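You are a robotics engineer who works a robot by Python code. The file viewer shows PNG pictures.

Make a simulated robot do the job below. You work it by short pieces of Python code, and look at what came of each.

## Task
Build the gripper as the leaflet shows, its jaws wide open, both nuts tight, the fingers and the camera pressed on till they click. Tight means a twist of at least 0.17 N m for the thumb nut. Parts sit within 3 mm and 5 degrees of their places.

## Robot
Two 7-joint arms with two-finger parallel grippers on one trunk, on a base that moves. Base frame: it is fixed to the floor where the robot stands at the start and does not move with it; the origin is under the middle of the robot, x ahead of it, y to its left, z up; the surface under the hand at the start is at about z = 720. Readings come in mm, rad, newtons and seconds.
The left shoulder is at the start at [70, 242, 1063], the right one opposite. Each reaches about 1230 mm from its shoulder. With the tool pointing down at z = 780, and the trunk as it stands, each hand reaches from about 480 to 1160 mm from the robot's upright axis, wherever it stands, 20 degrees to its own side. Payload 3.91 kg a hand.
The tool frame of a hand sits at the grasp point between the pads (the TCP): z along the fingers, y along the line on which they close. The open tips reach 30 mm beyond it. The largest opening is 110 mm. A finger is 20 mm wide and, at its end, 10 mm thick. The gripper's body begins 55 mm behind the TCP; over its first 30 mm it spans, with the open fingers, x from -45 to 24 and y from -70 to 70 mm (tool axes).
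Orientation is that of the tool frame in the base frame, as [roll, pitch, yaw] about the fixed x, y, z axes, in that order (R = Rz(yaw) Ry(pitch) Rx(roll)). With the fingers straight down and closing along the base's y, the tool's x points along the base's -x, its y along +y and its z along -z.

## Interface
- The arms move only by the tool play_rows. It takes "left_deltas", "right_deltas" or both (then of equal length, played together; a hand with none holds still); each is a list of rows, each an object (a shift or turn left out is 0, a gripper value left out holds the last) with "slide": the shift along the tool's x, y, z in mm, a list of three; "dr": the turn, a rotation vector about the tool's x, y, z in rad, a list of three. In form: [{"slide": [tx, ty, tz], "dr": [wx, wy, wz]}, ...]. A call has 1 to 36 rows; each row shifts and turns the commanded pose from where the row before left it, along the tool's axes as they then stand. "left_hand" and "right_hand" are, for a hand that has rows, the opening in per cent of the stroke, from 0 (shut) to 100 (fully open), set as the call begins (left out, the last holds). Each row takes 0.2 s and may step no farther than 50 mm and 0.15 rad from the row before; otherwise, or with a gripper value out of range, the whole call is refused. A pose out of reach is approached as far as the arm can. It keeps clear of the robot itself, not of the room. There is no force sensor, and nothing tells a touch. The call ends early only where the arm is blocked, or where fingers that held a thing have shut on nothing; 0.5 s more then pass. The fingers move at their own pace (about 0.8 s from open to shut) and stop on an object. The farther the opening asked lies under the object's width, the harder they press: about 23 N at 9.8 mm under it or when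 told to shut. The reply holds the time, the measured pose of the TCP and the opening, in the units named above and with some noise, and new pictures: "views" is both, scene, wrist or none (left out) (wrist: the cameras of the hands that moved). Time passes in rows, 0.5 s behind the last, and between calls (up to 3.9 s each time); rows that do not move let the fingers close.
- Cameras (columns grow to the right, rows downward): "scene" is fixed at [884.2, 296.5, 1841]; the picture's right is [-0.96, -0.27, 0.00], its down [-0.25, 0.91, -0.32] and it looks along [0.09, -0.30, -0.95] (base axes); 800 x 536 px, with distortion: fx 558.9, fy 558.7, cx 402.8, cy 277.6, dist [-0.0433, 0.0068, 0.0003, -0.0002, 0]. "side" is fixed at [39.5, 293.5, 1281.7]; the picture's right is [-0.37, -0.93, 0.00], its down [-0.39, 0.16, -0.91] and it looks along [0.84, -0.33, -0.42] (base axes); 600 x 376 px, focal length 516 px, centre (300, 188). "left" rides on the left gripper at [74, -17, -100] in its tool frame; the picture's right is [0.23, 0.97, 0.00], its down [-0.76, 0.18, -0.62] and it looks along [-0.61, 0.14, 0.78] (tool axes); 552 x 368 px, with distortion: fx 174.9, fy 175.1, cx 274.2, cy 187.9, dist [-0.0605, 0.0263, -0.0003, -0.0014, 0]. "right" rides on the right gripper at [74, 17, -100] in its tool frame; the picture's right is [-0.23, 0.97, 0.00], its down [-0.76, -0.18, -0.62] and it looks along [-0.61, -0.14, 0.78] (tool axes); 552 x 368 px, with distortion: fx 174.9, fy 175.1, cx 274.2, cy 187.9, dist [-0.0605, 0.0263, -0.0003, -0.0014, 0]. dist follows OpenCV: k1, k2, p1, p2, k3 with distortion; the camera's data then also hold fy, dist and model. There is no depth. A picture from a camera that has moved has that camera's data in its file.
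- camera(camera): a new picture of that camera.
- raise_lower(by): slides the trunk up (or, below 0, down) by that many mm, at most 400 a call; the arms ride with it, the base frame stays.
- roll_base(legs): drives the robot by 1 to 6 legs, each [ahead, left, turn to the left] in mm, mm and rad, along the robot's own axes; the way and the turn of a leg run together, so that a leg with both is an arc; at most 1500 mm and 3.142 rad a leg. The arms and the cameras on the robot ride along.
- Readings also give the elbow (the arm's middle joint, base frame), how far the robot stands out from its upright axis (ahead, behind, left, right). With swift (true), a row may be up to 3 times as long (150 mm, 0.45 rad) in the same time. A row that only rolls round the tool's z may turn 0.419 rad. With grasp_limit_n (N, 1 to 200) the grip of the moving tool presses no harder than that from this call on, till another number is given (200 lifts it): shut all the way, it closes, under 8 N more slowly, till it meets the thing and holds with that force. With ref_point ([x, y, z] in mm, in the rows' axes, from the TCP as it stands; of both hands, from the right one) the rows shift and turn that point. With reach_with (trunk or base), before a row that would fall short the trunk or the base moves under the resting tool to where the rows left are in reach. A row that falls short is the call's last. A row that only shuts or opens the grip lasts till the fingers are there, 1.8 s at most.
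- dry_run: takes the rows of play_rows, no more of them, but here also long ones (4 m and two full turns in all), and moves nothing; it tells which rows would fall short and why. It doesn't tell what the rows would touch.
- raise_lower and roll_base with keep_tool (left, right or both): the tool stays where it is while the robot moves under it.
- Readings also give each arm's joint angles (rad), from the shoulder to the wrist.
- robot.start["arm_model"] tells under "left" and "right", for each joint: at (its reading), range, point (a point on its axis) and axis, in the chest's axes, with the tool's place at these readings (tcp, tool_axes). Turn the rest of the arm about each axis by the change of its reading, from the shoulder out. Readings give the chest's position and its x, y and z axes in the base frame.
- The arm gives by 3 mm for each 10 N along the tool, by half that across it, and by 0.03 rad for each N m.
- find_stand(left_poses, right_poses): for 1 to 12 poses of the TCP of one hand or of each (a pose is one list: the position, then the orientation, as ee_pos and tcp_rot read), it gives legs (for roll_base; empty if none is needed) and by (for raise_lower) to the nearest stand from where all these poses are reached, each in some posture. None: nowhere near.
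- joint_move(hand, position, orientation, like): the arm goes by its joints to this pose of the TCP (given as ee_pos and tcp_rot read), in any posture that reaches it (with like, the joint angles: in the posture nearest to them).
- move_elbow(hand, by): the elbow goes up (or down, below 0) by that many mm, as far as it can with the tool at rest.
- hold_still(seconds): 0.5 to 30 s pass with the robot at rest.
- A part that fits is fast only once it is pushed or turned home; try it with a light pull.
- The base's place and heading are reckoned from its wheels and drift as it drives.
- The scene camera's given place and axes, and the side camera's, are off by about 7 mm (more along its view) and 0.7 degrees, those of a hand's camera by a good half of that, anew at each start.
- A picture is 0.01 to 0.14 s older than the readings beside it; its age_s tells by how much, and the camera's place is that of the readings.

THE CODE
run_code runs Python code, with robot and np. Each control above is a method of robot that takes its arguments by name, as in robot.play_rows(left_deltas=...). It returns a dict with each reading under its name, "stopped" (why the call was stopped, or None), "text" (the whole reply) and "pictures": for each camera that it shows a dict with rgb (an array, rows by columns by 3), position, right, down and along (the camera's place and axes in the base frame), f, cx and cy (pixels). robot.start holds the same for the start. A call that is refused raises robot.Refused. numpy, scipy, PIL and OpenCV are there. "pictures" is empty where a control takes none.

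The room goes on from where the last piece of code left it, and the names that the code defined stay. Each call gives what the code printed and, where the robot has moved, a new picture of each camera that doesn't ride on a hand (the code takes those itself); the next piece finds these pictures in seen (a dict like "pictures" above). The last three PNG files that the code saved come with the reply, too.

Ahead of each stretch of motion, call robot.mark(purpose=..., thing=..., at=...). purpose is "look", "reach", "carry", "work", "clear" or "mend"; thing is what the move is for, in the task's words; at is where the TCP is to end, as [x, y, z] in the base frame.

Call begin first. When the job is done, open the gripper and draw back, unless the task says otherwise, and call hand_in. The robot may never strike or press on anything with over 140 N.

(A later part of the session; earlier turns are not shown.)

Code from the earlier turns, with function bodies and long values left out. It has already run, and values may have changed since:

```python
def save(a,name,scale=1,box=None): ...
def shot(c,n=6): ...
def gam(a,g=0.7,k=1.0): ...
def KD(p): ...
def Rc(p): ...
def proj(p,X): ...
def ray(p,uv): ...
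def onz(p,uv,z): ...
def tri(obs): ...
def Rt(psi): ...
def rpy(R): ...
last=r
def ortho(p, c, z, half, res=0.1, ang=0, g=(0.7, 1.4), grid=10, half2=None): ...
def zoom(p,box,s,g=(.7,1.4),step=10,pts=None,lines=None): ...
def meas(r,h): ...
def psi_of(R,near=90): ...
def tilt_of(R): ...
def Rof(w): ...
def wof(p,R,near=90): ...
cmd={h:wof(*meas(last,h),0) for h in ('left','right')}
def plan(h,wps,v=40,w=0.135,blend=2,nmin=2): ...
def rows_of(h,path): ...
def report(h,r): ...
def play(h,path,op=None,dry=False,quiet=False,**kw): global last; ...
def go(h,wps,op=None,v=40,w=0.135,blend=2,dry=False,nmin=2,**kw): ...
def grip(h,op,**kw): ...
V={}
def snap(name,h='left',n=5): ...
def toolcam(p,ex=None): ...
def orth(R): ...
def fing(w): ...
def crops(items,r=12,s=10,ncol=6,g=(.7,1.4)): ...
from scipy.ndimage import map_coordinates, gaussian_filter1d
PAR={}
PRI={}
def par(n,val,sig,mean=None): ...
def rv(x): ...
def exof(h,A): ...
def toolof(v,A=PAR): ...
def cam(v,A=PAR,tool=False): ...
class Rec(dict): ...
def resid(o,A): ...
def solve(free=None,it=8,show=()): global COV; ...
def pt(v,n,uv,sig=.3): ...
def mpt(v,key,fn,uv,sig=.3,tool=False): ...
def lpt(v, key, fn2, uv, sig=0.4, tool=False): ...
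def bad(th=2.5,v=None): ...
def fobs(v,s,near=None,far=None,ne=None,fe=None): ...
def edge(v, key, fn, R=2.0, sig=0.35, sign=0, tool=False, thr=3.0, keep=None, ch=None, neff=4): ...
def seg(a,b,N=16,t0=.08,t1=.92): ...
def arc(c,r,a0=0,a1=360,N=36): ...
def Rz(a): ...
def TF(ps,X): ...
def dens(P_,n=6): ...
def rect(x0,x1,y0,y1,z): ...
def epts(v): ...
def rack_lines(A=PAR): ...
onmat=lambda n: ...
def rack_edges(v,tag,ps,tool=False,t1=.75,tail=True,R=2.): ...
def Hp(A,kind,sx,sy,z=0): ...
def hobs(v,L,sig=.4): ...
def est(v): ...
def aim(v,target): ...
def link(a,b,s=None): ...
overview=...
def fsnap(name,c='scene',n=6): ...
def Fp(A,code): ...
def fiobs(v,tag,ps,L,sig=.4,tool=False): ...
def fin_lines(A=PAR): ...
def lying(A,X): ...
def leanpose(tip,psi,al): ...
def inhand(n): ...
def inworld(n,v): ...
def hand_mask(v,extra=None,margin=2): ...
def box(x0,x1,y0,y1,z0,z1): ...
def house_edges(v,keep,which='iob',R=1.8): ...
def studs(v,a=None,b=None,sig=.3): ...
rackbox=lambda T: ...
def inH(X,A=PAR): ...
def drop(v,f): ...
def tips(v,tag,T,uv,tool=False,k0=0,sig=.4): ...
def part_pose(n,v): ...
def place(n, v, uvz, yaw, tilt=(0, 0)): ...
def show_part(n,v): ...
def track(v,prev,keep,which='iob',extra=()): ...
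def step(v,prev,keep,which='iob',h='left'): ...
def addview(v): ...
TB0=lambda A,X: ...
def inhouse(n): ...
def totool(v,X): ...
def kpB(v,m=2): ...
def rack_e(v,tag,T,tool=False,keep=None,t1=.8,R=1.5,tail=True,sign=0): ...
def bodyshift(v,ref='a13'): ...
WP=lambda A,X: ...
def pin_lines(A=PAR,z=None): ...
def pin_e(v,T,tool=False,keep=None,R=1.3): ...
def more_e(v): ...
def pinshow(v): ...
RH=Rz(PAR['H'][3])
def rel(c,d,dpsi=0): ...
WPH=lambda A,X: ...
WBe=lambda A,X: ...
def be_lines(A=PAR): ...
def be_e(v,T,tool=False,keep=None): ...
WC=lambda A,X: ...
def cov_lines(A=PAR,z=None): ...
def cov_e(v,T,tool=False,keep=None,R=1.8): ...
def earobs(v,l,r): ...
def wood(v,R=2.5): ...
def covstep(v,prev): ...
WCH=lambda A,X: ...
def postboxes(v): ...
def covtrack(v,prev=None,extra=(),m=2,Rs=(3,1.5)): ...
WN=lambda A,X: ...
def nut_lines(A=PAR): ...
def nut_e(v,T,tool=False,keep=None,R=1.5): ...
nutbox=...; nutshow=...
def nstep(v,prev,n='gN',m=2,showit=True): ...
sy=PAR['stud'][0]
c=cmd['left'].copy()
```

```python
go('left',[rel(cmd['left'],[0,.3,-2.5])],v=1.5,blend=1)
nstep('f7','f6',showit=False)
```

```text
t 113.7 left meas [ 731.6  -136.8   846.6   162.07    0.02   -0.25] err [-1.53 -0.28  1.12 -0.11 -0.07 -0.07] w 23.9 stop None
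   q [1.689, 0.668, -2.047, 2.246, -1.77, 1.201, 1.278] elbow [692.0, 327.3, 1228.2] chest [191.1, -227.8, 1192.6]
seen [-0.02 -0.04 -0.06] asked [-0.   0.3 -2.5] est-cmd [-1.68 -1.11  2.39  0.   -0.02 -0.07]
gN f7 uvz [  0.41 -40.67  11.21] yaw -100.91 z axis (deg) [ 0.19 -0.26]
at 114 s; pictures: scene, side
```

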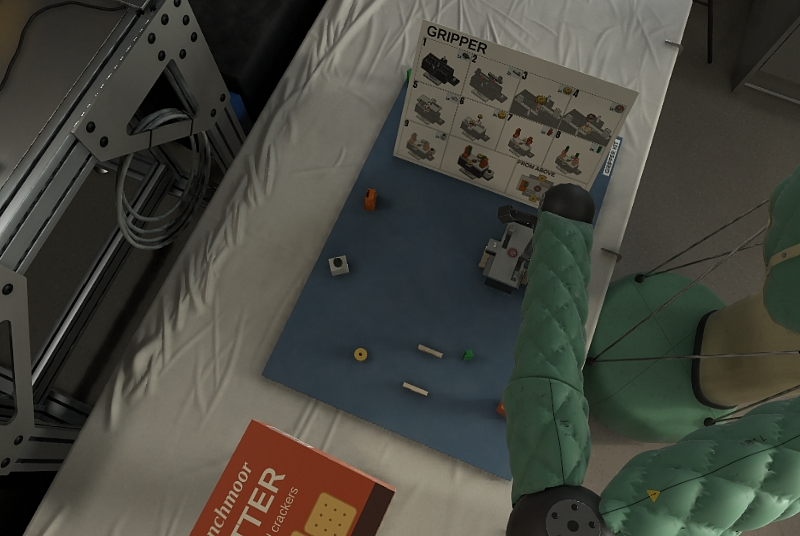

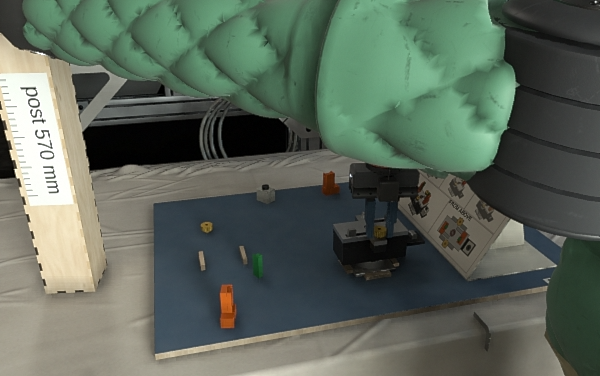

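```python
def turn(dpsi,d=(0,0,0),op=None,rate=21,h='left',**kw):
    c=cmd[h].copy(); n=int(np.ceil(abs(dpsi)/rate)); s=np.r_[(np.arange(n)+.5)/n,1]
    return play(h,np.array([rel(c,np.array(d)*t,dpsi*t) for t in s]),op,**kw)
turn(-236,(0,0,.3))
nstep('f8','f7')
```

```text
t 116.8 left meas [ 732.3  -136.7   846.2   -74.06   -0.22   -0.28] err [-0.83 -0.18  0.42 -0.24 -0.3  -0.1 ] w 23.9 stop None
   q [1.84, 0.595, -2.22, 2.246, -1.724, 1.042, -2.817] elbow [699.4, 298.9, 1293.1] chest [191.9, -229.6, 1191.9]
seen [ 0.3   0.54 -0.76] asked [0.  0.  0.3] est-cmd [-1.18 -1.47  1.33 -0.19 -0.38 -0.11]
gN f8 uvz [  1.02 -39.84  10.45] yaw 22.89 z axis (deg) [-0.29 -0.23]
at 117 s; pictures: scene, side, b.png
```

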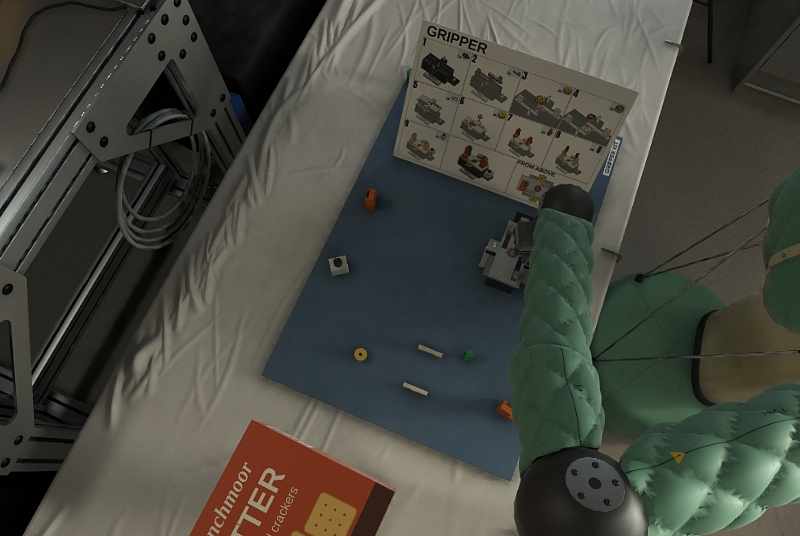

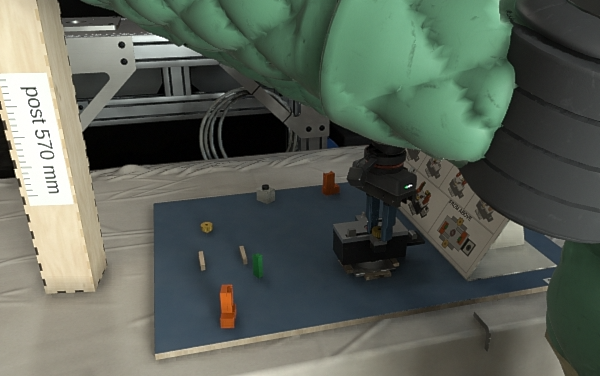

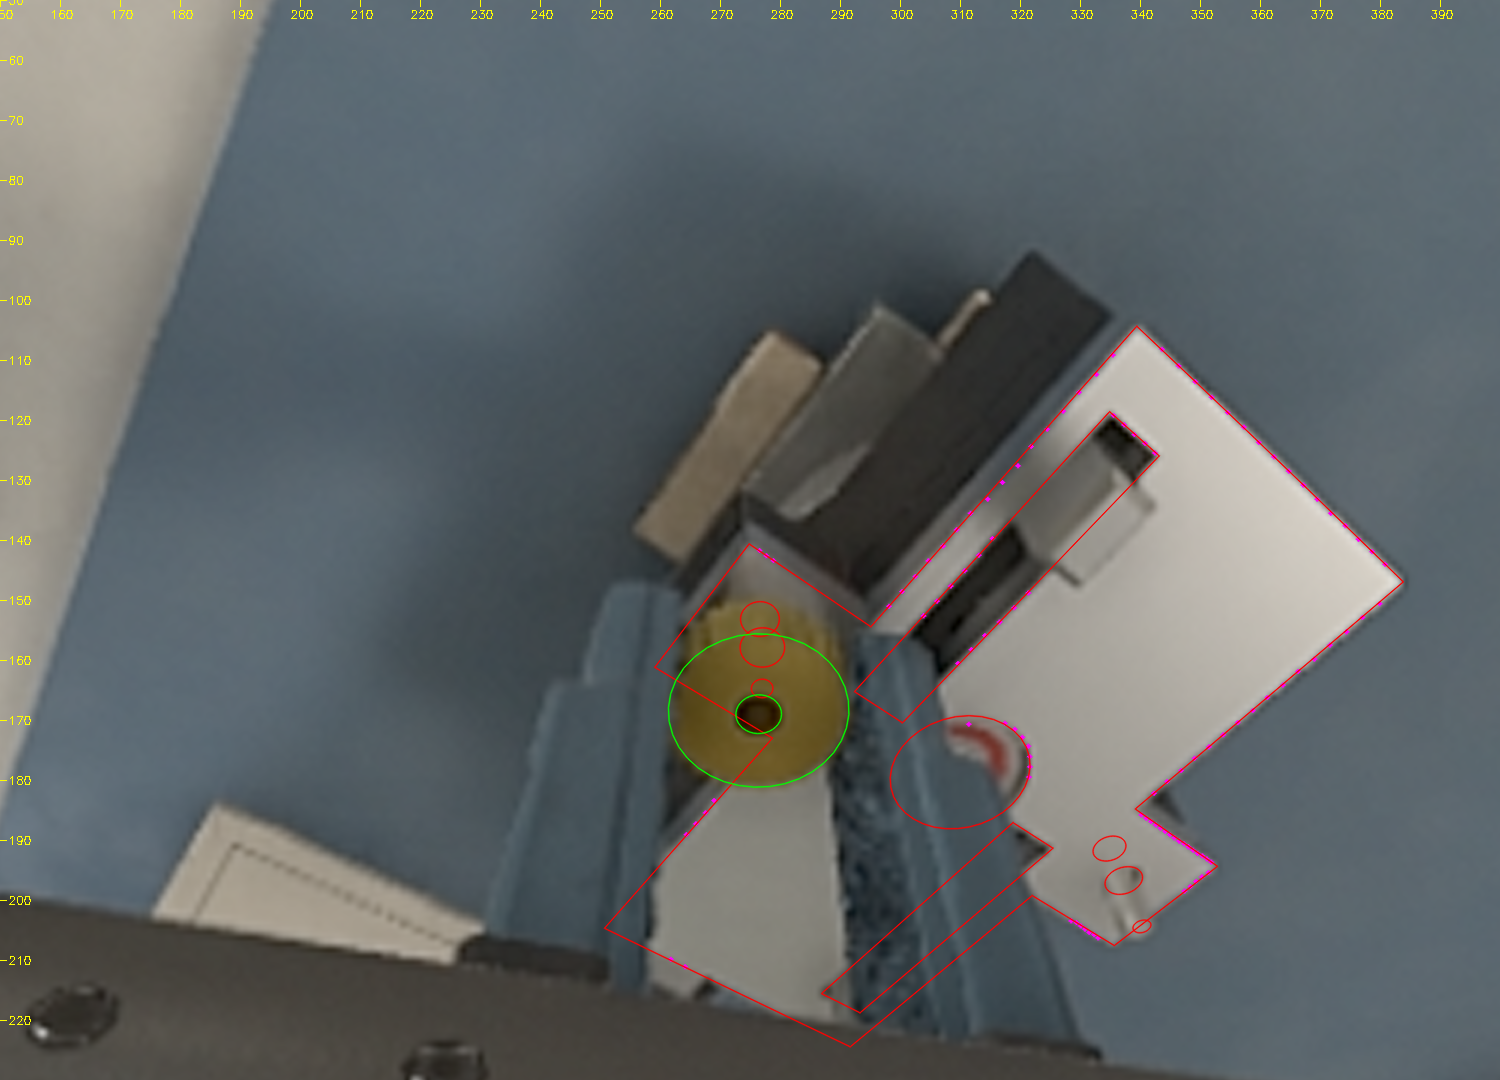

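```python
def stroke(tag,prev,n='gN',up=0.,back=328,fwd=328,dz=-.9):
    grip('left',33,quiet=True)
    turn(back,(0,0,up),quiet=True)
    m0=grip('left',0,quiet=True); nstep(tag+'a',prev,n,showit=False)
    m1=turn(-fwd,(0,0,dz)); nstep(tag+'b',tag+'a',n,showit=False)
    for v in (tag+'a',tag+'b'): nutz(v)
def nutz(v,s=None):
    s=s or np.sign(inH(toolof(v)[0])[1]); nm='nz_'+v; pp=inH(part_pose('gN',v)[0]); par(nm,[NX[0],NX[1]+s*sy,pp[2]],np.array([.15,.15,3]))
    T=lambda A,X:TF(A['H'],np.array(X,float)+A[nm])
    for _ in range(2): nut_e(v,T,False,hand_mask(v,margin=1)); solve(free=[nm],it=4)
    print(v,'nut',PAR[nm],'w',V[v]['w'])
NX=[.45,-.25]
for v in ('f7','f8'): nutz(v)
stroke('f9','f8',up=1.2)
save(np.hstack([zoom(cam(v),(245,135,310,195),8) for v in ('f8','f9a','f9b')]),'a.png')
```

```text
f7 nut [  0.43 -40.17  11.99] w 23.9
f8 nut [  0.49 -40.2   11.52] w 23.9
seen [-0.76  0.38 -0.81] asked [0.  0.  1.2] est-cmd [-0.71 -0.77 -0.68 -0.11  0.   -0.22]
gN f9a uvz [  0.06 -39.49   9.64] yaw -9.03 z axis (deg) [ 0.16 -0.29]
t 126.2 left meas [ 732.   -134.9   844.5   -74.23   -0.01    0.03] err [-1.13  1.62 -1.58 -0.41 -0.1   0.2 ] w 23.7 stop None
   q [1.843, 0.593, -2.22, 2.246, -1.716, 1.045, -2.822] elbow [699.8, 294.8, 1294.0] chest [192.4, -228.5, 1190.6]
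seen [-0.15 -0.52 -0.67] asked [ 0.   0.  -0.9] est-cmd [-1.21 -0.56 -0.46 -0.25 -0.11  0.17]
gN f9b uvz [ -0.02 -40.16   8.96] yaw 22.83 z axis (deg) [-0.05  0.09]
f9a nut [  0.46 -40.    11.27] w 23.7
f9b nut [  0.52 -40.23  10.46] w 23.7
at 126 s; pictures: scene, side, a.png
```

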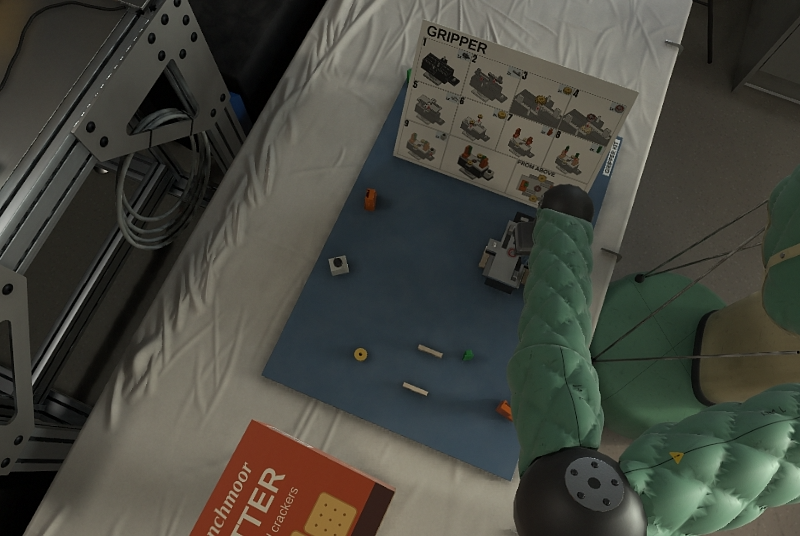

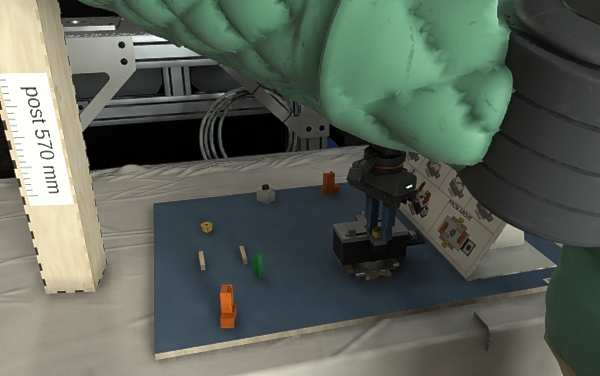

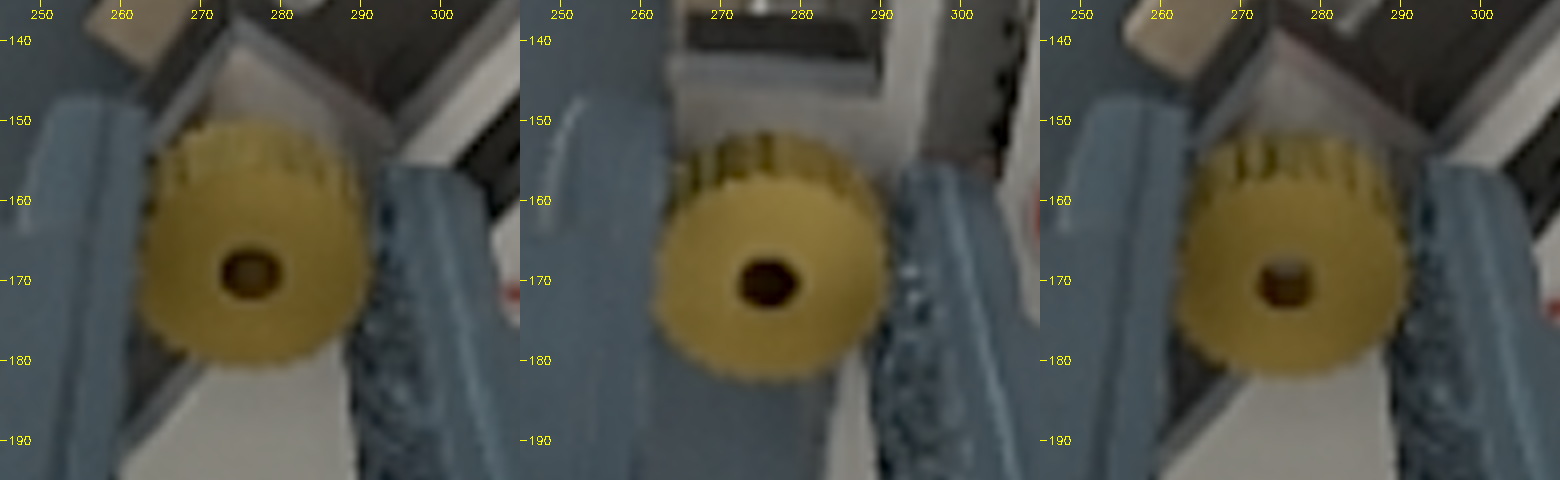

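```python
stroke('f10','f9b',up=.6)
save(np.hstack([zoom(cam(v),(245,135,310,195),8) for v in ('f9b','f10a','f10b')]),'a.png')
```

```text
seen [ 0.73  0.51 -0.63] asked [0.  0.  0.6] est-cmd [-0.8  -1.35 -1.68 -0.26 -0.01  0.13]
gN f10a uvz [  0.68 -39.72   8.34] yaw -9.18 z axis (deg) [0.11 0.06]
t 134.8 left meas [ 732.4  -136.2   843.    -74.23    0.09    0.12] err [-0.73  0.32 -2.78 -0.41 -0.    0.29] w 24.0 stop None
   q [1.841, 0.59, -2.224, 2.243, -1.717, 1.044, -2.82] elbow [700.7, 294.8, 1294.0] chest [192.3, -229.5, 1192.1]
seen [-0.11 -0.35 -0.72] asked [ 0.   0.  -0.9] est-cmd [-1.14 -1.2  -1.5  -0.33 -0.04  0.26]
gN f10b uvz [  0.57 -40.07   7.61] yaw 22.75 z axis (deg) [0.   0.19]
f10a nut [  0.45 -39.98  10.52] w 24.1
f10b nut [  0.52 -40.22   9.63] w 24.0
at 135 s; pictures: scene, side, a.png
```

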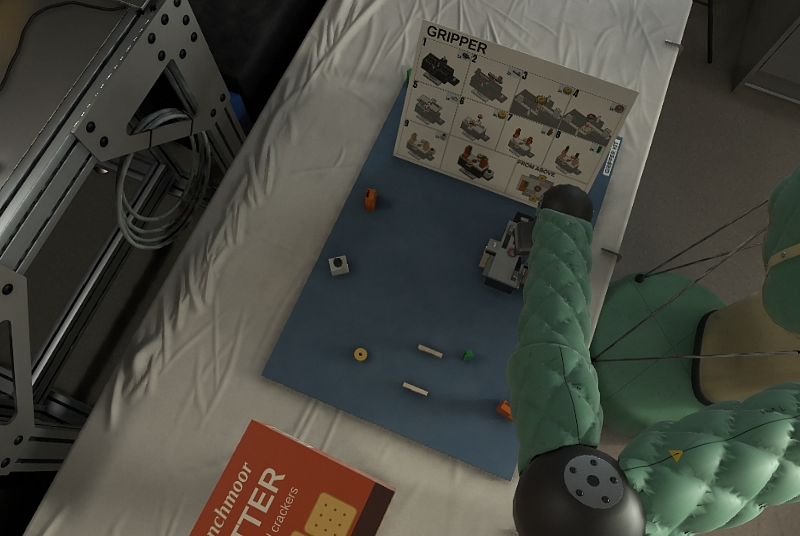

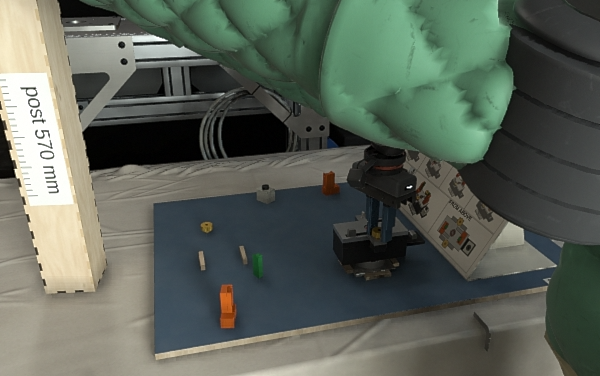

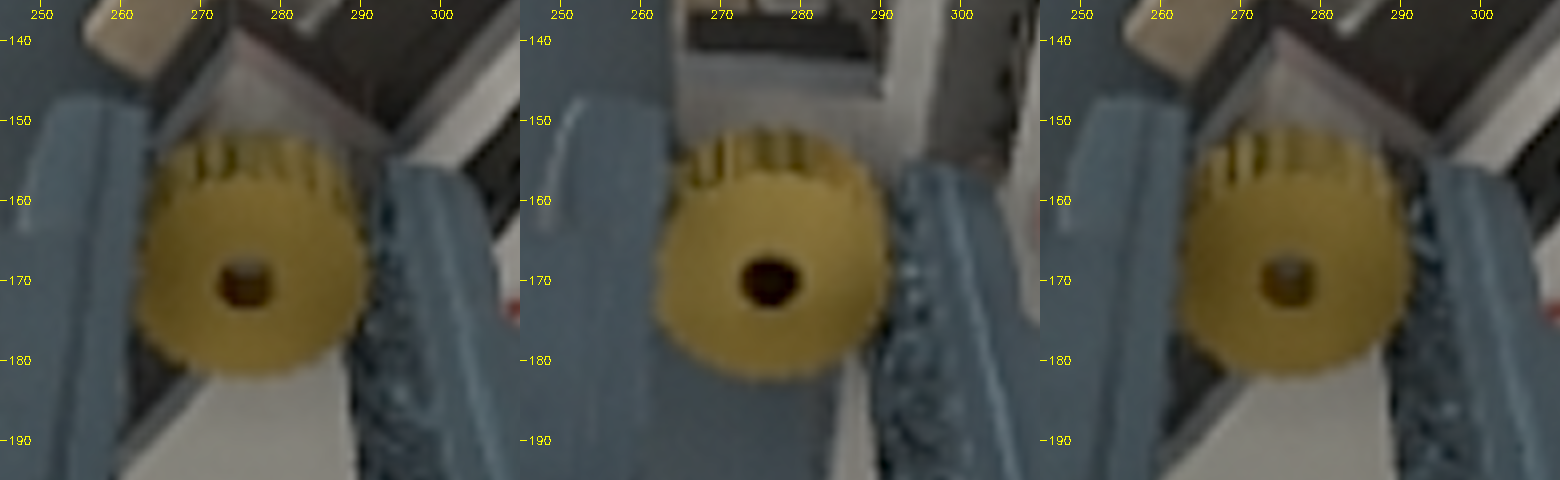

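```python
grip('left',33,quiet=True); turn(328,(0,0,1.5),quiet=True); grip('left',0); nstep('f11a','f10b',showit=False); nutz('f11a')
prev='f11a'; seq=[prev]
for i in range(3):
    turn(-109,(0,0,-.25)); v='f11'+'bcd'[i]; nstep(v,prev,showit=False); nutz(v); prev=v; seq.append(v)
    if (est(v)-V[v]['cmd'])[3]>.2 or last['stopped']: break
save(np.hstack([zoom(cam(v),(245,135,310,195),6) for v in seq]),'a.png'); overview(prev,'b.png')
```

```text
t 140.4 left meas [ 733.1  -136.9   844.8   254.26    0.1    -0.06] err [-0.03 -0.38 -2.48  0.08  0.02  0.11] w 23.6 stop None
   q [1.522, 0.719, -1.864, 2.243, -1.819, 1.342, 2.85] elbow [675.8, 349.1, 1162.3] chest [192.0, -227.3, 1192.9]
seen [-0.07  0.33  1.24] asked [0.  0.  1.5] est-cmd [-0.8  -1.17 -1.77  0.17 -0.02  0.08]
gN f11a uvz [  0.51 -39.71   8.85] yaw -8.75 z axis (deg) [0.1  0.01]
f11a nut [  0.46 -40.03   9.5 ] w 23.6
t 142.1 left meas [ 733.1  -137.1   844.4   144.94   -0.17   -0.3 ] err [-0.03 -0.58 -2.63 -0.24 -0.26 -0.13] w 23.6 stop None
   q [1.635, 0.688, -1.995, 2.244, -1.791, 1.237, 0.967] elbow [687.3, 335.2, 1206.6] chest [192.7, -228.0, 1194.9]
seen [ 0.15 -0.35  0.18] asked [ 0.    0.   -0.25] est-cmd [-1.17 -1.28 -1.34 -0.18 -0.27 -0.06]
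gN f11b uvz [  0.62 -40.12   9.03] yaw -118.09 z axis (deg) [-0.08 -0.31]
f11b nut [  0.44 -40.16   9.49] w 23.6
t 143.8 left meas [ 733.   -136.6   844.2    35.73   -0.02   -0.23] err [-0.13 -0.08 -2.58 -0.45 -0.11 -0.05] w 23.4 stop None
   q [1.745, 0.641, -2.119, 2.244, -1.759, 1.138, -0.913] elbow [696.6, 313.9, 1254.2] chest [192.3, -228.1, 1194.4]
seen [-0.25 -0.48 -0.31] asked [ 0.    0.   -0.25] est-cmd [-1.61 -0.97 -1.4  -0.3  -0.14 -0.09]
gN f11c uvz [  0.2  -40.37   8.72] yaw 132.79 z axis (deg) [-0.1  -0.32]
f11c nut [  0.37 -40.24   9.44] w 23.4
t 145.5 left meas [ 733.3  -136.3   844.    -73.37    0.03   -0.09] err [ 0.17  0.22 -2.53 -0.55 -0.06  0.08] w 23.4 stop None
   q [1.838, 0.592, -2.222, 2.244, -1.723, 1.045, -2.803] elbow [701.8, 299.2, 1293.4] chest [192.3, -227.8, 1192.9]
seen [-0.03  0.48 -0.58] asked [ 0.    0.   -0.25] est-cmd [-1.13 -1.   -1.72 -0.43 -0.12  0.09]
gN f11d uvz [  0.41 -39.98   8.14] yaw 23.66 z axis (deg) [-0.05  0.01]
f11d nut [  0.44 -40.14   8.55] w 23.4
at 145 s; pictures: scene, side, a.png, b.png
```

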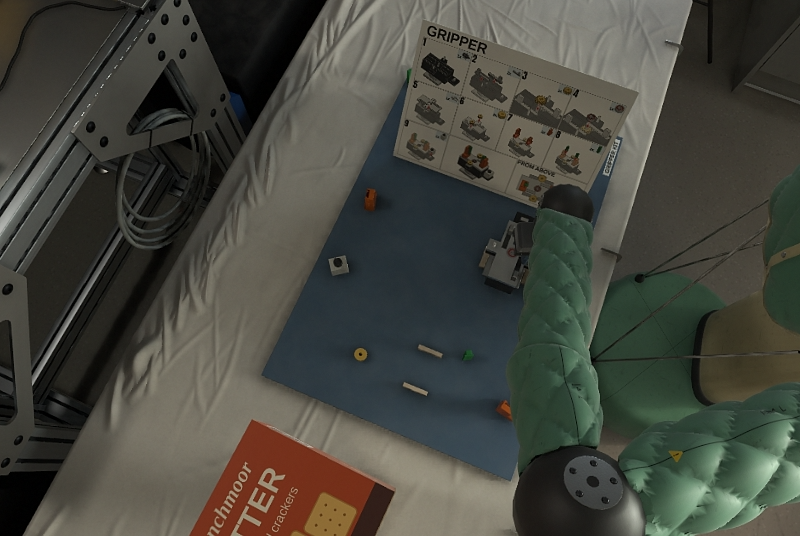

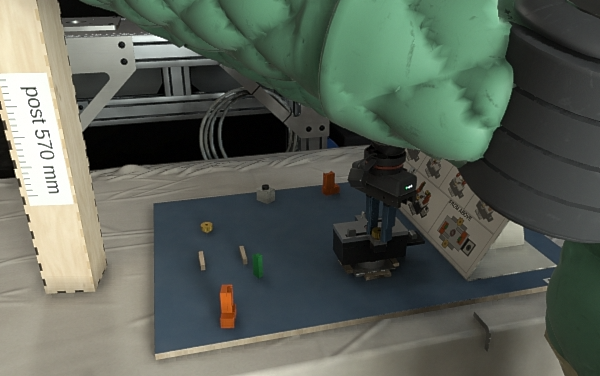

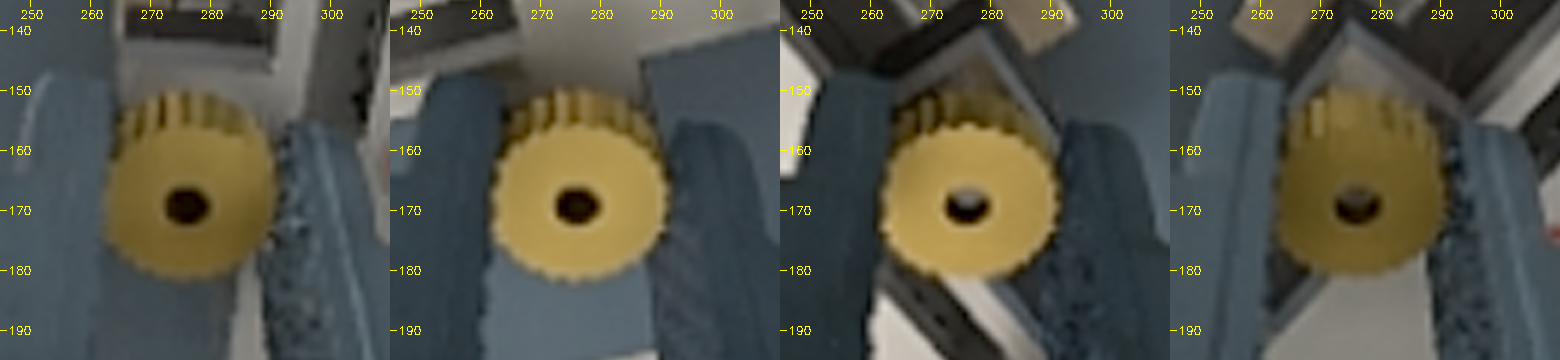

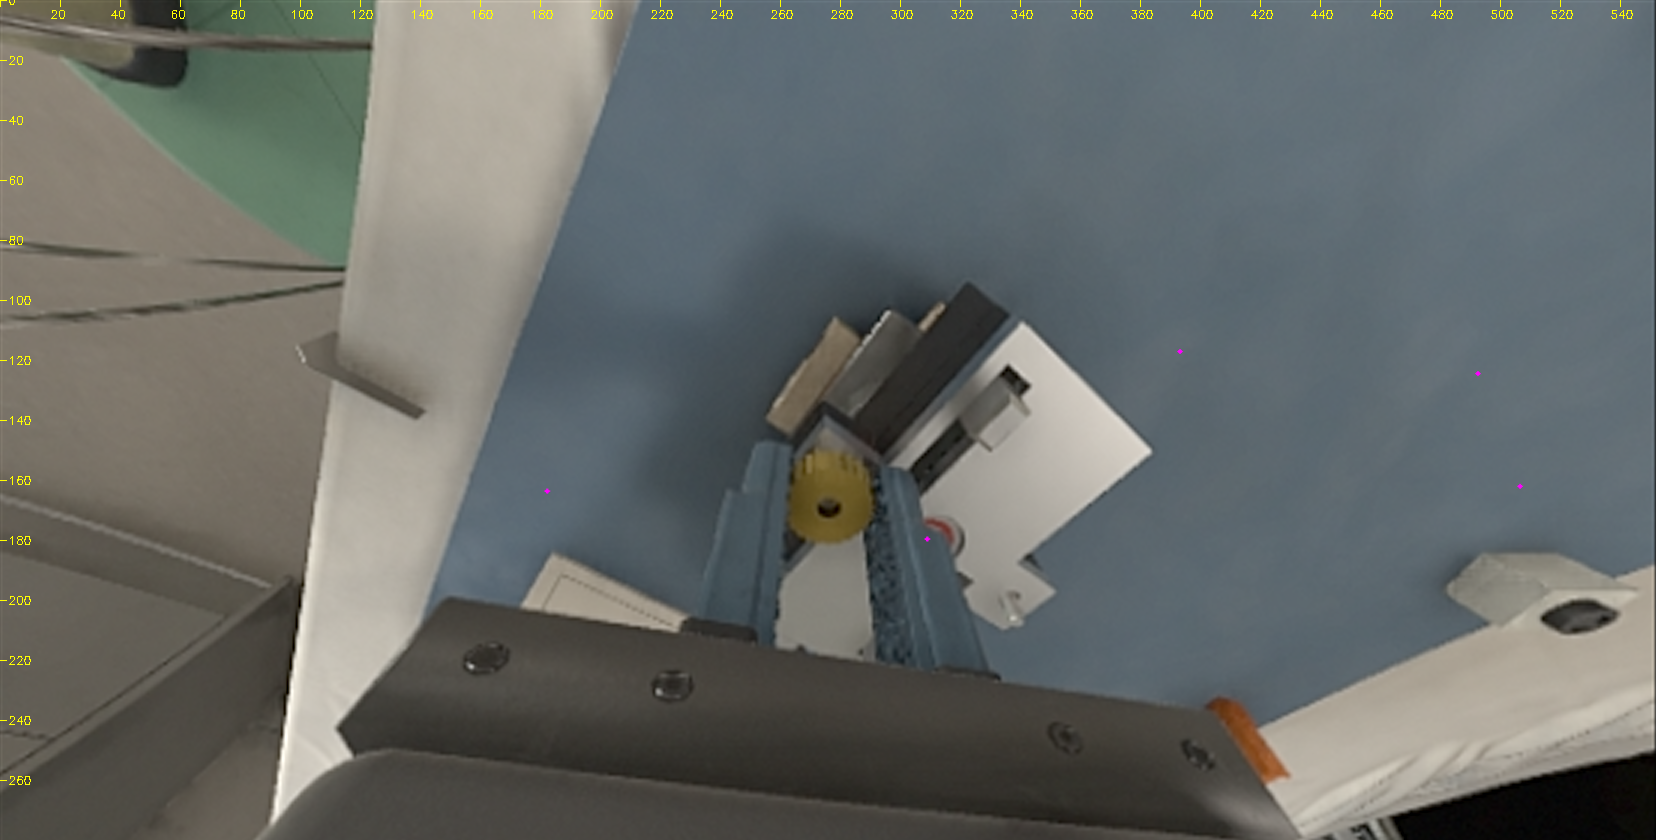

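```python
grip('left',33,quiet=True); turn(327,(0,0,.9),quiet=True); grip('left',0); nstep('f12a','f11d',showit=False); nutz('f12a')
prev='f12a'; seq=[prev]
for i in range(2):
    turn(-109,(0,0,-.25)); v='f12'+'bcd'[i]; nstep(v,prev,showit=False); nutz(v); prev=v; seq.append(v)
    if (est(v)-V[v]['cmd'])[3]>.1 or last['stopped']: break
save(np.hstack([zoom(cam(v),(250,140,305,195),10) for v in seq]),'a.png')
```

```text
t 150.3 left meas [ 732.6  -136.7   846.2   254.03    0.2    -0.15] err [-0.53 -0.18 -1.23 -0.15  0.11  0.02] w 23.4 stop None
   q [1.541, 0.721, -1.864, 2.25, -1.799, 1.346, 2.848] elbow [676.4, 348.4, 1162.9] chest [191.8, -227.4, 1184.9]
seen [0.11 0.41 1.82] asked [0.  0.  0.9] est-cmd [-0.74 -1.16 -0.81  0.01  0.07  0.03]
gN f12a uvz [  0.44 -39.62   9.96] yaw -8.91 z axis (deg) [ 0.2  -0.03]
f12a nut [  0.45 -40.     8.56] w 23.4
t 152.2 left meas [ 732.7  -137.    845.9   144.93   -0.13   -0.12] err [-0.43 -0.48 -1.28 -0.24 -0.21  0.05] w 23.4 stop None
   q [1.651, 0.691, -1.988, 2.25, -1.77, 1.244, 0.962] elbow [685.6, 336.1, 1204.6] chest [192.7, -228.9, 1184.5]
seen [ 0.13 -0.2   0.26] asked [ 0.    0.   -0.25] est-cmd [-0.95 -1.27 -0.3  -0.15 -0.21  0.04]
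gN f12b uvz [  0.56 -39.97  10.22] yaw -118.06 z axis (deg) [-0.03 -0.2 ]
f12b nut [  0.39 -40.14   8.5 ] w 23.4
t 153.9 left meas [ 732.   -137.    845.8    35.61    0.19   -0.22] err [-1.13 -0.48 -1.13 -0.56  0.1  -0.05] w 23.4 stop None
   q [1.735, 0.653, -2.091, 2.248, -1.751, 1.164, -0.922] elbow [695.4, 323.6, 1246.6] chest [192.3, -228.7, 1189.0]
seen [-0.15 -0.67 -0.1 ] asked [ 0.    0.   -0.25] est-cmd [-1.6  -1.04 -0.14 -0.38  0.02 -0.  ]
gN f12c uvz [  0.17 -40.41  10.12] yaw 132.71 z axis (deg) [ 0.05 -0.22]
f12c nut [  0.39 -40.24   8.68] w 23.4
at 154 s; pictures: scene, side, a.png
```

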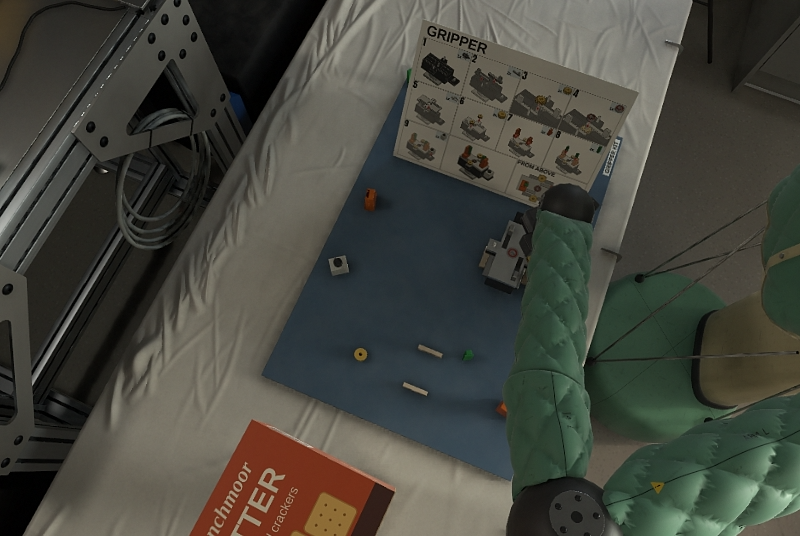

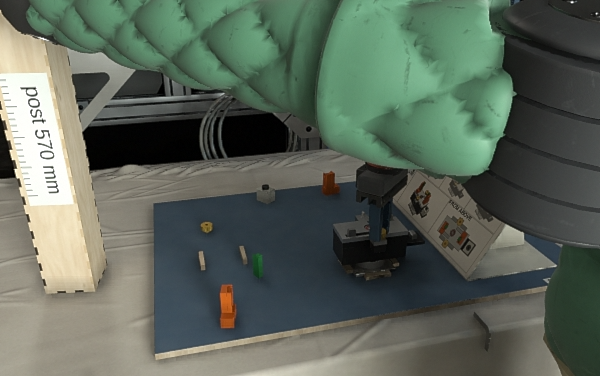

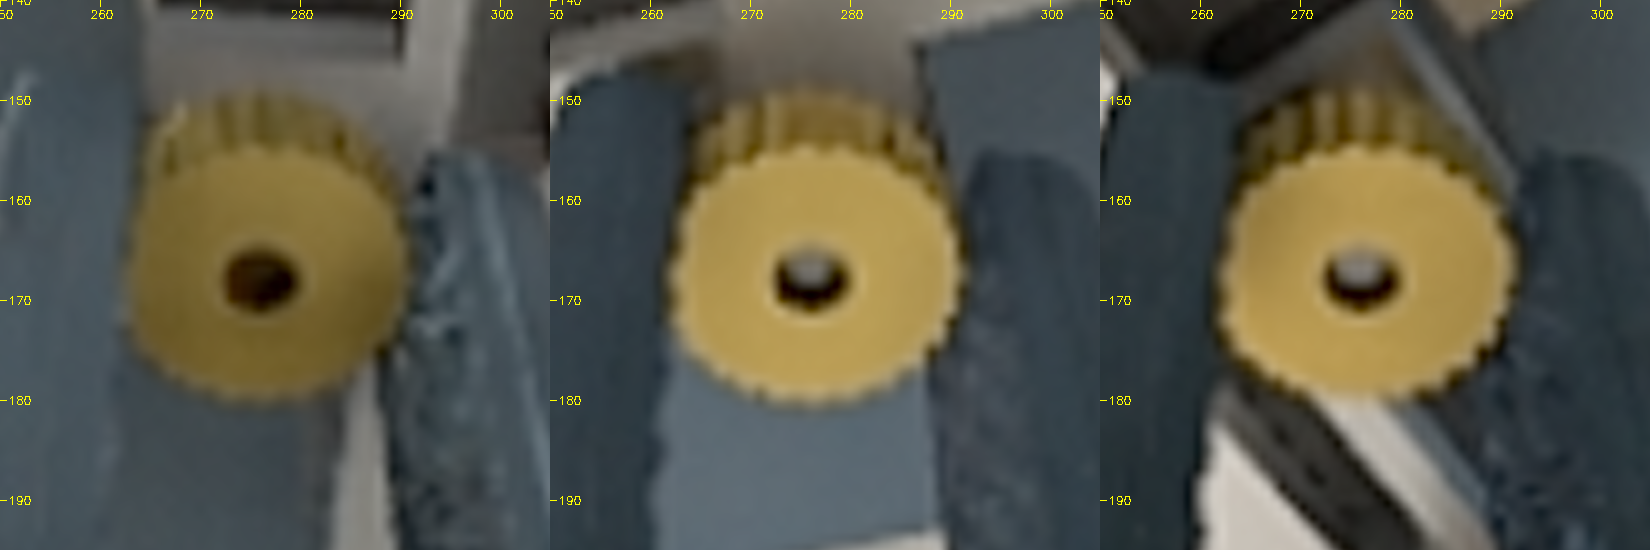

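```python
def knurl(v,N=None):
    c=cam(v); ctr=TF(PAR['H'],PAR['nz_'+v]+[0,0,PAR['nd'][0]]); ps=est(v)[3]; th=np.arange(0,360,1.)
    X=ctr+np.c_[np.cos(np.radians(th+ps)),np.sin(np.radians(th+ps)),0*th]*(PAR['nd'][1]-.1); q=proj(c,X); im=V[v]['f32']
    s=map_coordinates(im[:,:,0]+im[:,:,1],[q[:,1],q[:,0]],order=3); s=s-gaussian_filter1d(s,6,mode='wrap'); F=np.fft.rfft(s)/180
    k=N or 15+np.argmax(np.abs(F[15:50])); return k,round(abs(F[k]),1),round(-np.degrees(np.angle(F[k]))/k,2)
for v in ('f5','f6','f7','f8','f11a','f11b','f11c','f11d','f12a','f12b','f12c'):
    if 'nz_'+v in PAR: print(v,knurl(v))
turn(-54,(0,0,-.1)); nstep('f12d','f12c',showit=False); nutz('f12d'); print(knurl('f12d'))
save(np.hstack([zoom(cam(v),(250,140,305,195),10) for v in ('f12c','f12d')]),'a.png')
```

```text
f7 (np.int64(24), np.float64(9.8), np.float64(-0.89))
f8 (np.int64(22), np.float64(2.7), np.float64(4.72))
f11a (np.int64(24), np.float64(3.9), np.float64(-5.2))
f11b (np.int64(24), np.float64(13.6), np.float64(-3.76))
f11c (np.int64(24), np.float64(15.8), np.float64(-2.66))
f11d (np.int64(22), np.float64(3.5), np.float64(4.32))
f12a (np.int64(24), np.float64(5.2), np.float64(0.28))
f12b (np.int64(24), np.float64(16.4), np.float64(0.67))
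f12c (np.int64(24), np.float64(17.2), np.float64(0.63))
t 155.2 left meas [ 733.2  -136.5   844.8   -17.74   -0.1    -0.21] err [ 0.07  0.02 -2.03  0.09 -0.19 -0.04] w 24.2 stop None
   q [1.794, 0.628, -2.15, 2.25, -1.73, 1.11, -1.848] elbow [698.9, 308.6, 1271.2] chest [191.6, -228.2, 1184.9]
seen [-0.05  1.74 -0.13] asked [ 0.   0.  -0.1] est-cmd [ 0.13 -1.2  -0.17  0.16 -0.2  -0.05]
gN f12d uvz [  0.36 -38.56  10.  ] yaw 79.25 z axis (deg) [-0.18 -0.21]
f12d nut [  0.34 -40.15   8.04] w 24.2
(np.int64(22), np.float64(10.2), np.float64(-1.42))
at 155 s; pictures: scene, side, a.png
```

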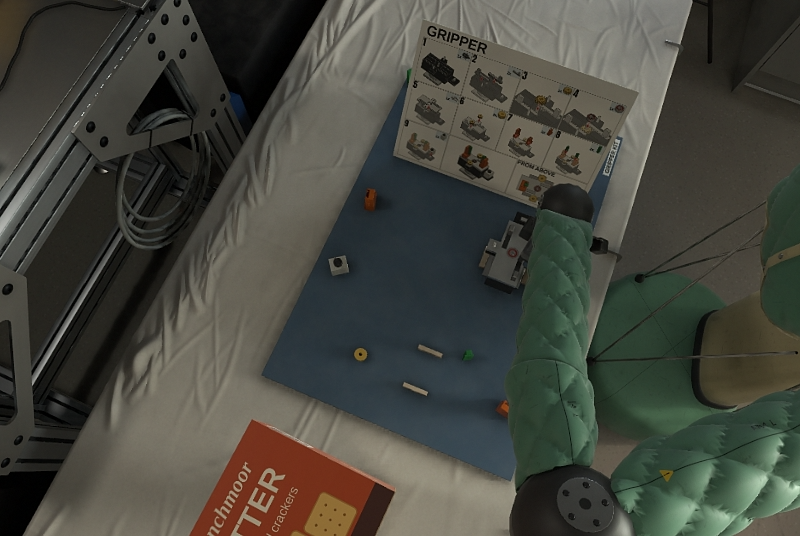

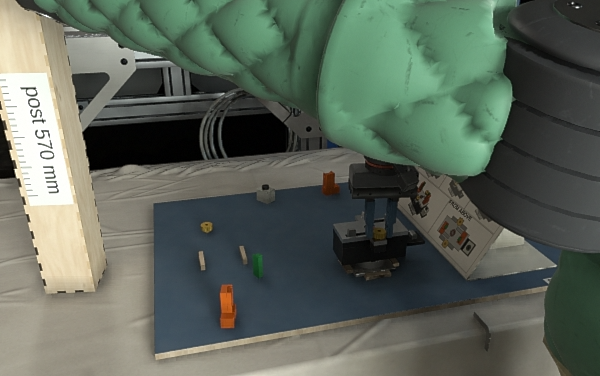

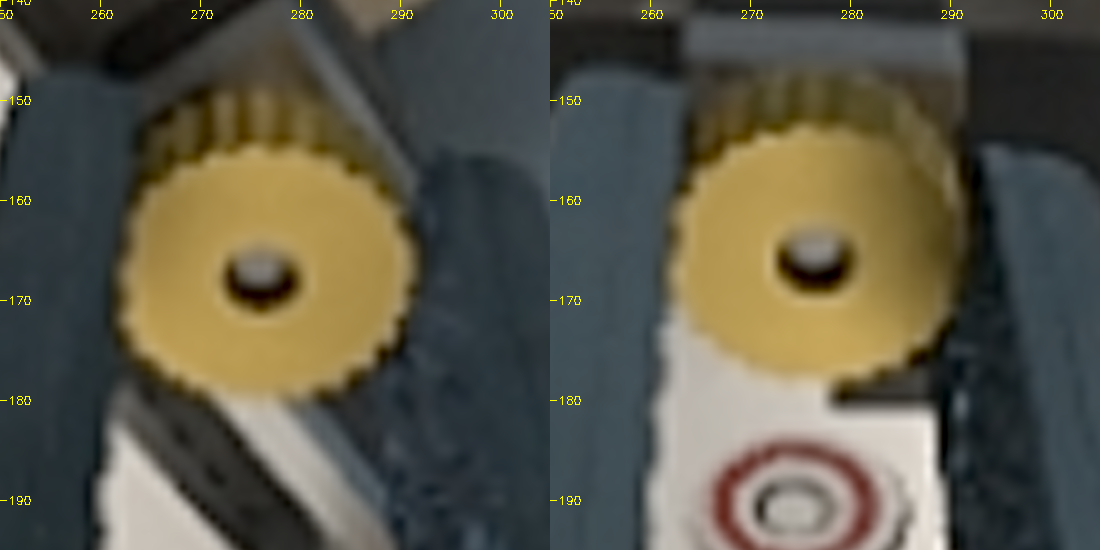

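```python
print(knurl('f12c',24),knurl('f12d',24))
turn(-22.5,(0,0,0),rate=12); nstep('f12e','f12d',showit=False); nutz('f12e'); print(knurl('f12e',24))
robot.mark(purpose="clear",thing="first thumb nut",at=(cmd['left'][:3]+[0,0,35]).tolist())
grip('left',38); nstep('f13','f12e',showit=False); nutz('f13'); print(knurl('f13',24))
X=TF(PAR['H'],PAR['nz_f13']+[0,0,15.37])
save(np.hstack([ortho(cam(v),X,X[2],17,.08,grid=0,g=(.8,1.6)) for v in ('f12c','f12d','f12e','f13')]),'a.png')
```

```text
(24, np.float64(17.2), np.float64(0.63)) (24, np.float64(7.8), np.float64(2.7))
t 156.2 left meas [ 732.5  -136.    845.6   -40.08   -0.09   -0.07] err [-0.63  0.52 -1.23  0.24 -0.18  0.1 ] w 23.7 stop None
   q [1.81, 0.62, -2.169, 2.25, -1.721, 1.093, -2.238] elbow [699.9, 307.3, 1276.3] chest [191.3, -228.1, 1184.9]
seen [-0.11 -1.15 -0.13] asked [0. 0. 0.] est-cmd [-0.99 -0.95 -0.3   0.32 -0.22  0.12]
gN f12e uvz [  0.33 -39.81   9.87] yaw 56.90 z axis (deg) [-0.2 -0. ]
f12e nut [  0.38 -40.13   7.73] w 23.7
(24, np.float64(3.8), np.float64(5.86))
t 156.9 left meas [ 732.9  -136.    846.1   -40.43   -0.04   -0.27] err [-0.23  0.52 -0.73 -0.1  -0.12 -0.1 ] w 37.9 stop None
   q [1.812, 0.62, -2.169, 2.251, -1.724, 1.094, -2.239] elbow [699.9, 307.3, 1276.3] chest [191.5, -227.8, 1184.9]
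seen [-0.16  0.61  0.29] asked [0. 0. 0.] est-cmd [-0.37 -0.86 -0.01 -0.06 -0.11 -0.14]
gN f13 uvz [  0.08 -39.06  10.16] yaw 56.52 z axis (deg) [-0.06 -0.25]
f13 nut [  0.25 -40.09   8.05] w 37.9
(24, np.float64(3.5), np.float64(6.86))
at 157 s; pictures: scene, side, a.png
```

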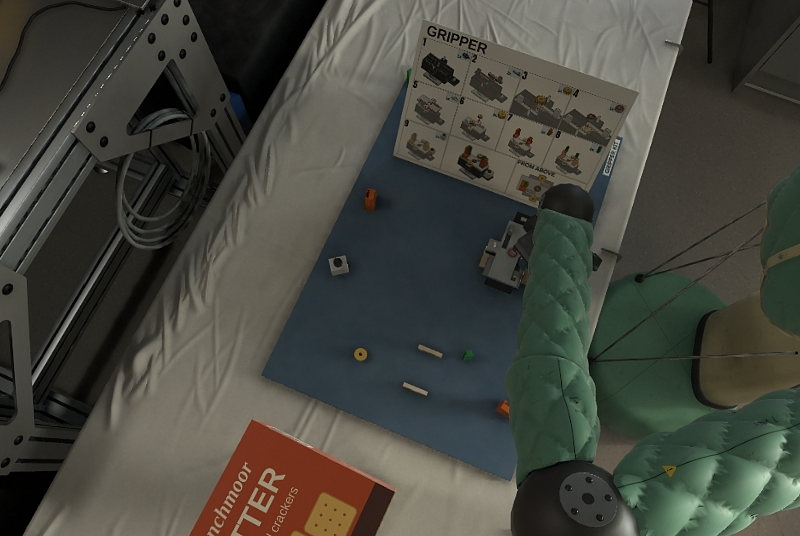

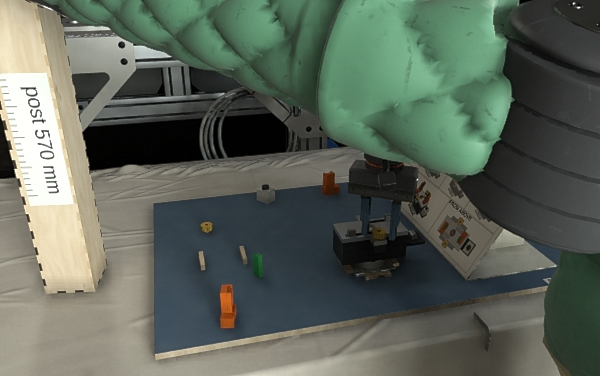

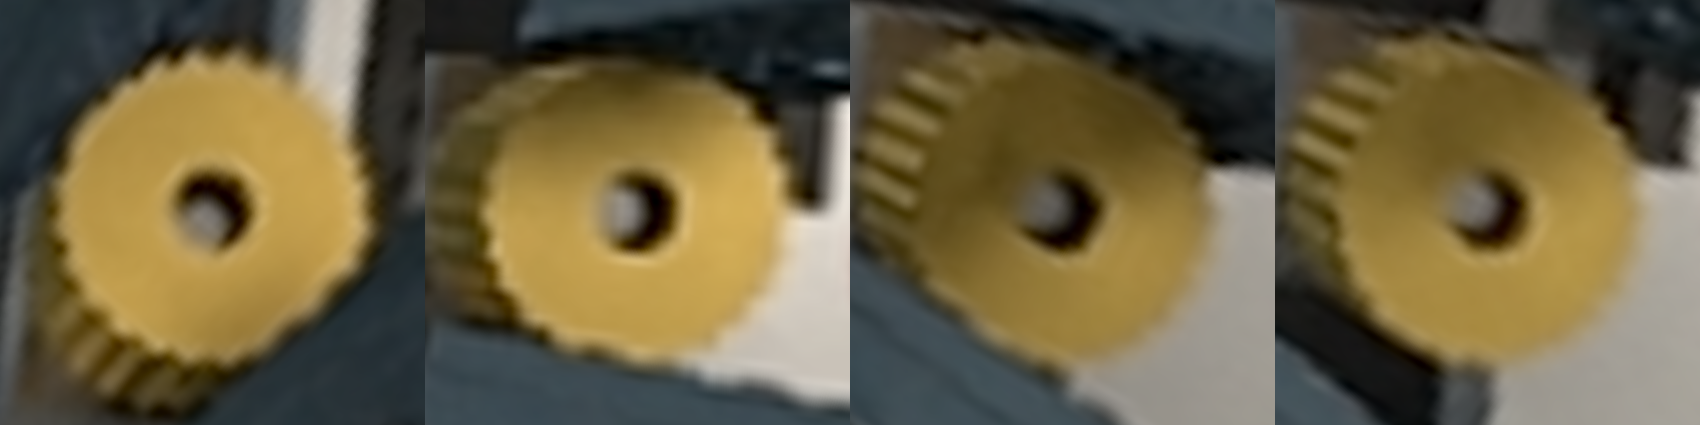

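```python
c=cmd['left']; X=PAR['p_nutA']; zm=PAR['zmat'][0]
wp=[[c[0],c[1],878,c[3]+8],[860,-20,885,35],[X[0]-8,X[1]-8,835,100],aim('e1',[X[0],X[1],zm+52,110])]
if 'every' in go('left',wp,v=[18,35,35,20],dry=True):
    robot.mark(purpose="reach",thing="second thumb nut",at=[X[0],X[1],zm+34])
    go('left',wp,v=[18,35,35,20]); snap('g1'); addview('g1')
    par('nA0',X[:2],3); WNA=lambda A,X:np.array(X,float)+[A['nA0'][0],A['nA0'][1],A['zmat'][0]]
    for R_ in (3,2,1.5): nut_e('g1',WNA,R=R_); solve(free=['nA0'])
    print(PAR['nA0'],est('g1')); overview('g1'); save(zoom(cam('g1'),(245,125,305,195),10,lines=[WNA(PAR,l) for l in nut_lines()[:2]]),'b.png')
```

```text
24 every row is in reach
t 162.6 left meas [1008.7   119.4   783.2   109.93   -0.07    0.19] err [-0.08  0.2   0.01 -0.28  0.14  0.03] w 37.9 stop None
   q [1.721, 0.791, -2.194, 1.583, -1.461, 1.051, -0.497] elbow [648.6, 381.7, 1226.0] chest [191.7, -226.7, 1184.1]
[1009.07  120.82] [1009.72  119.1   783.44  109.94   -0.06    0.21]
at 163 s; pictures: scene, side, a.png, b.png
```

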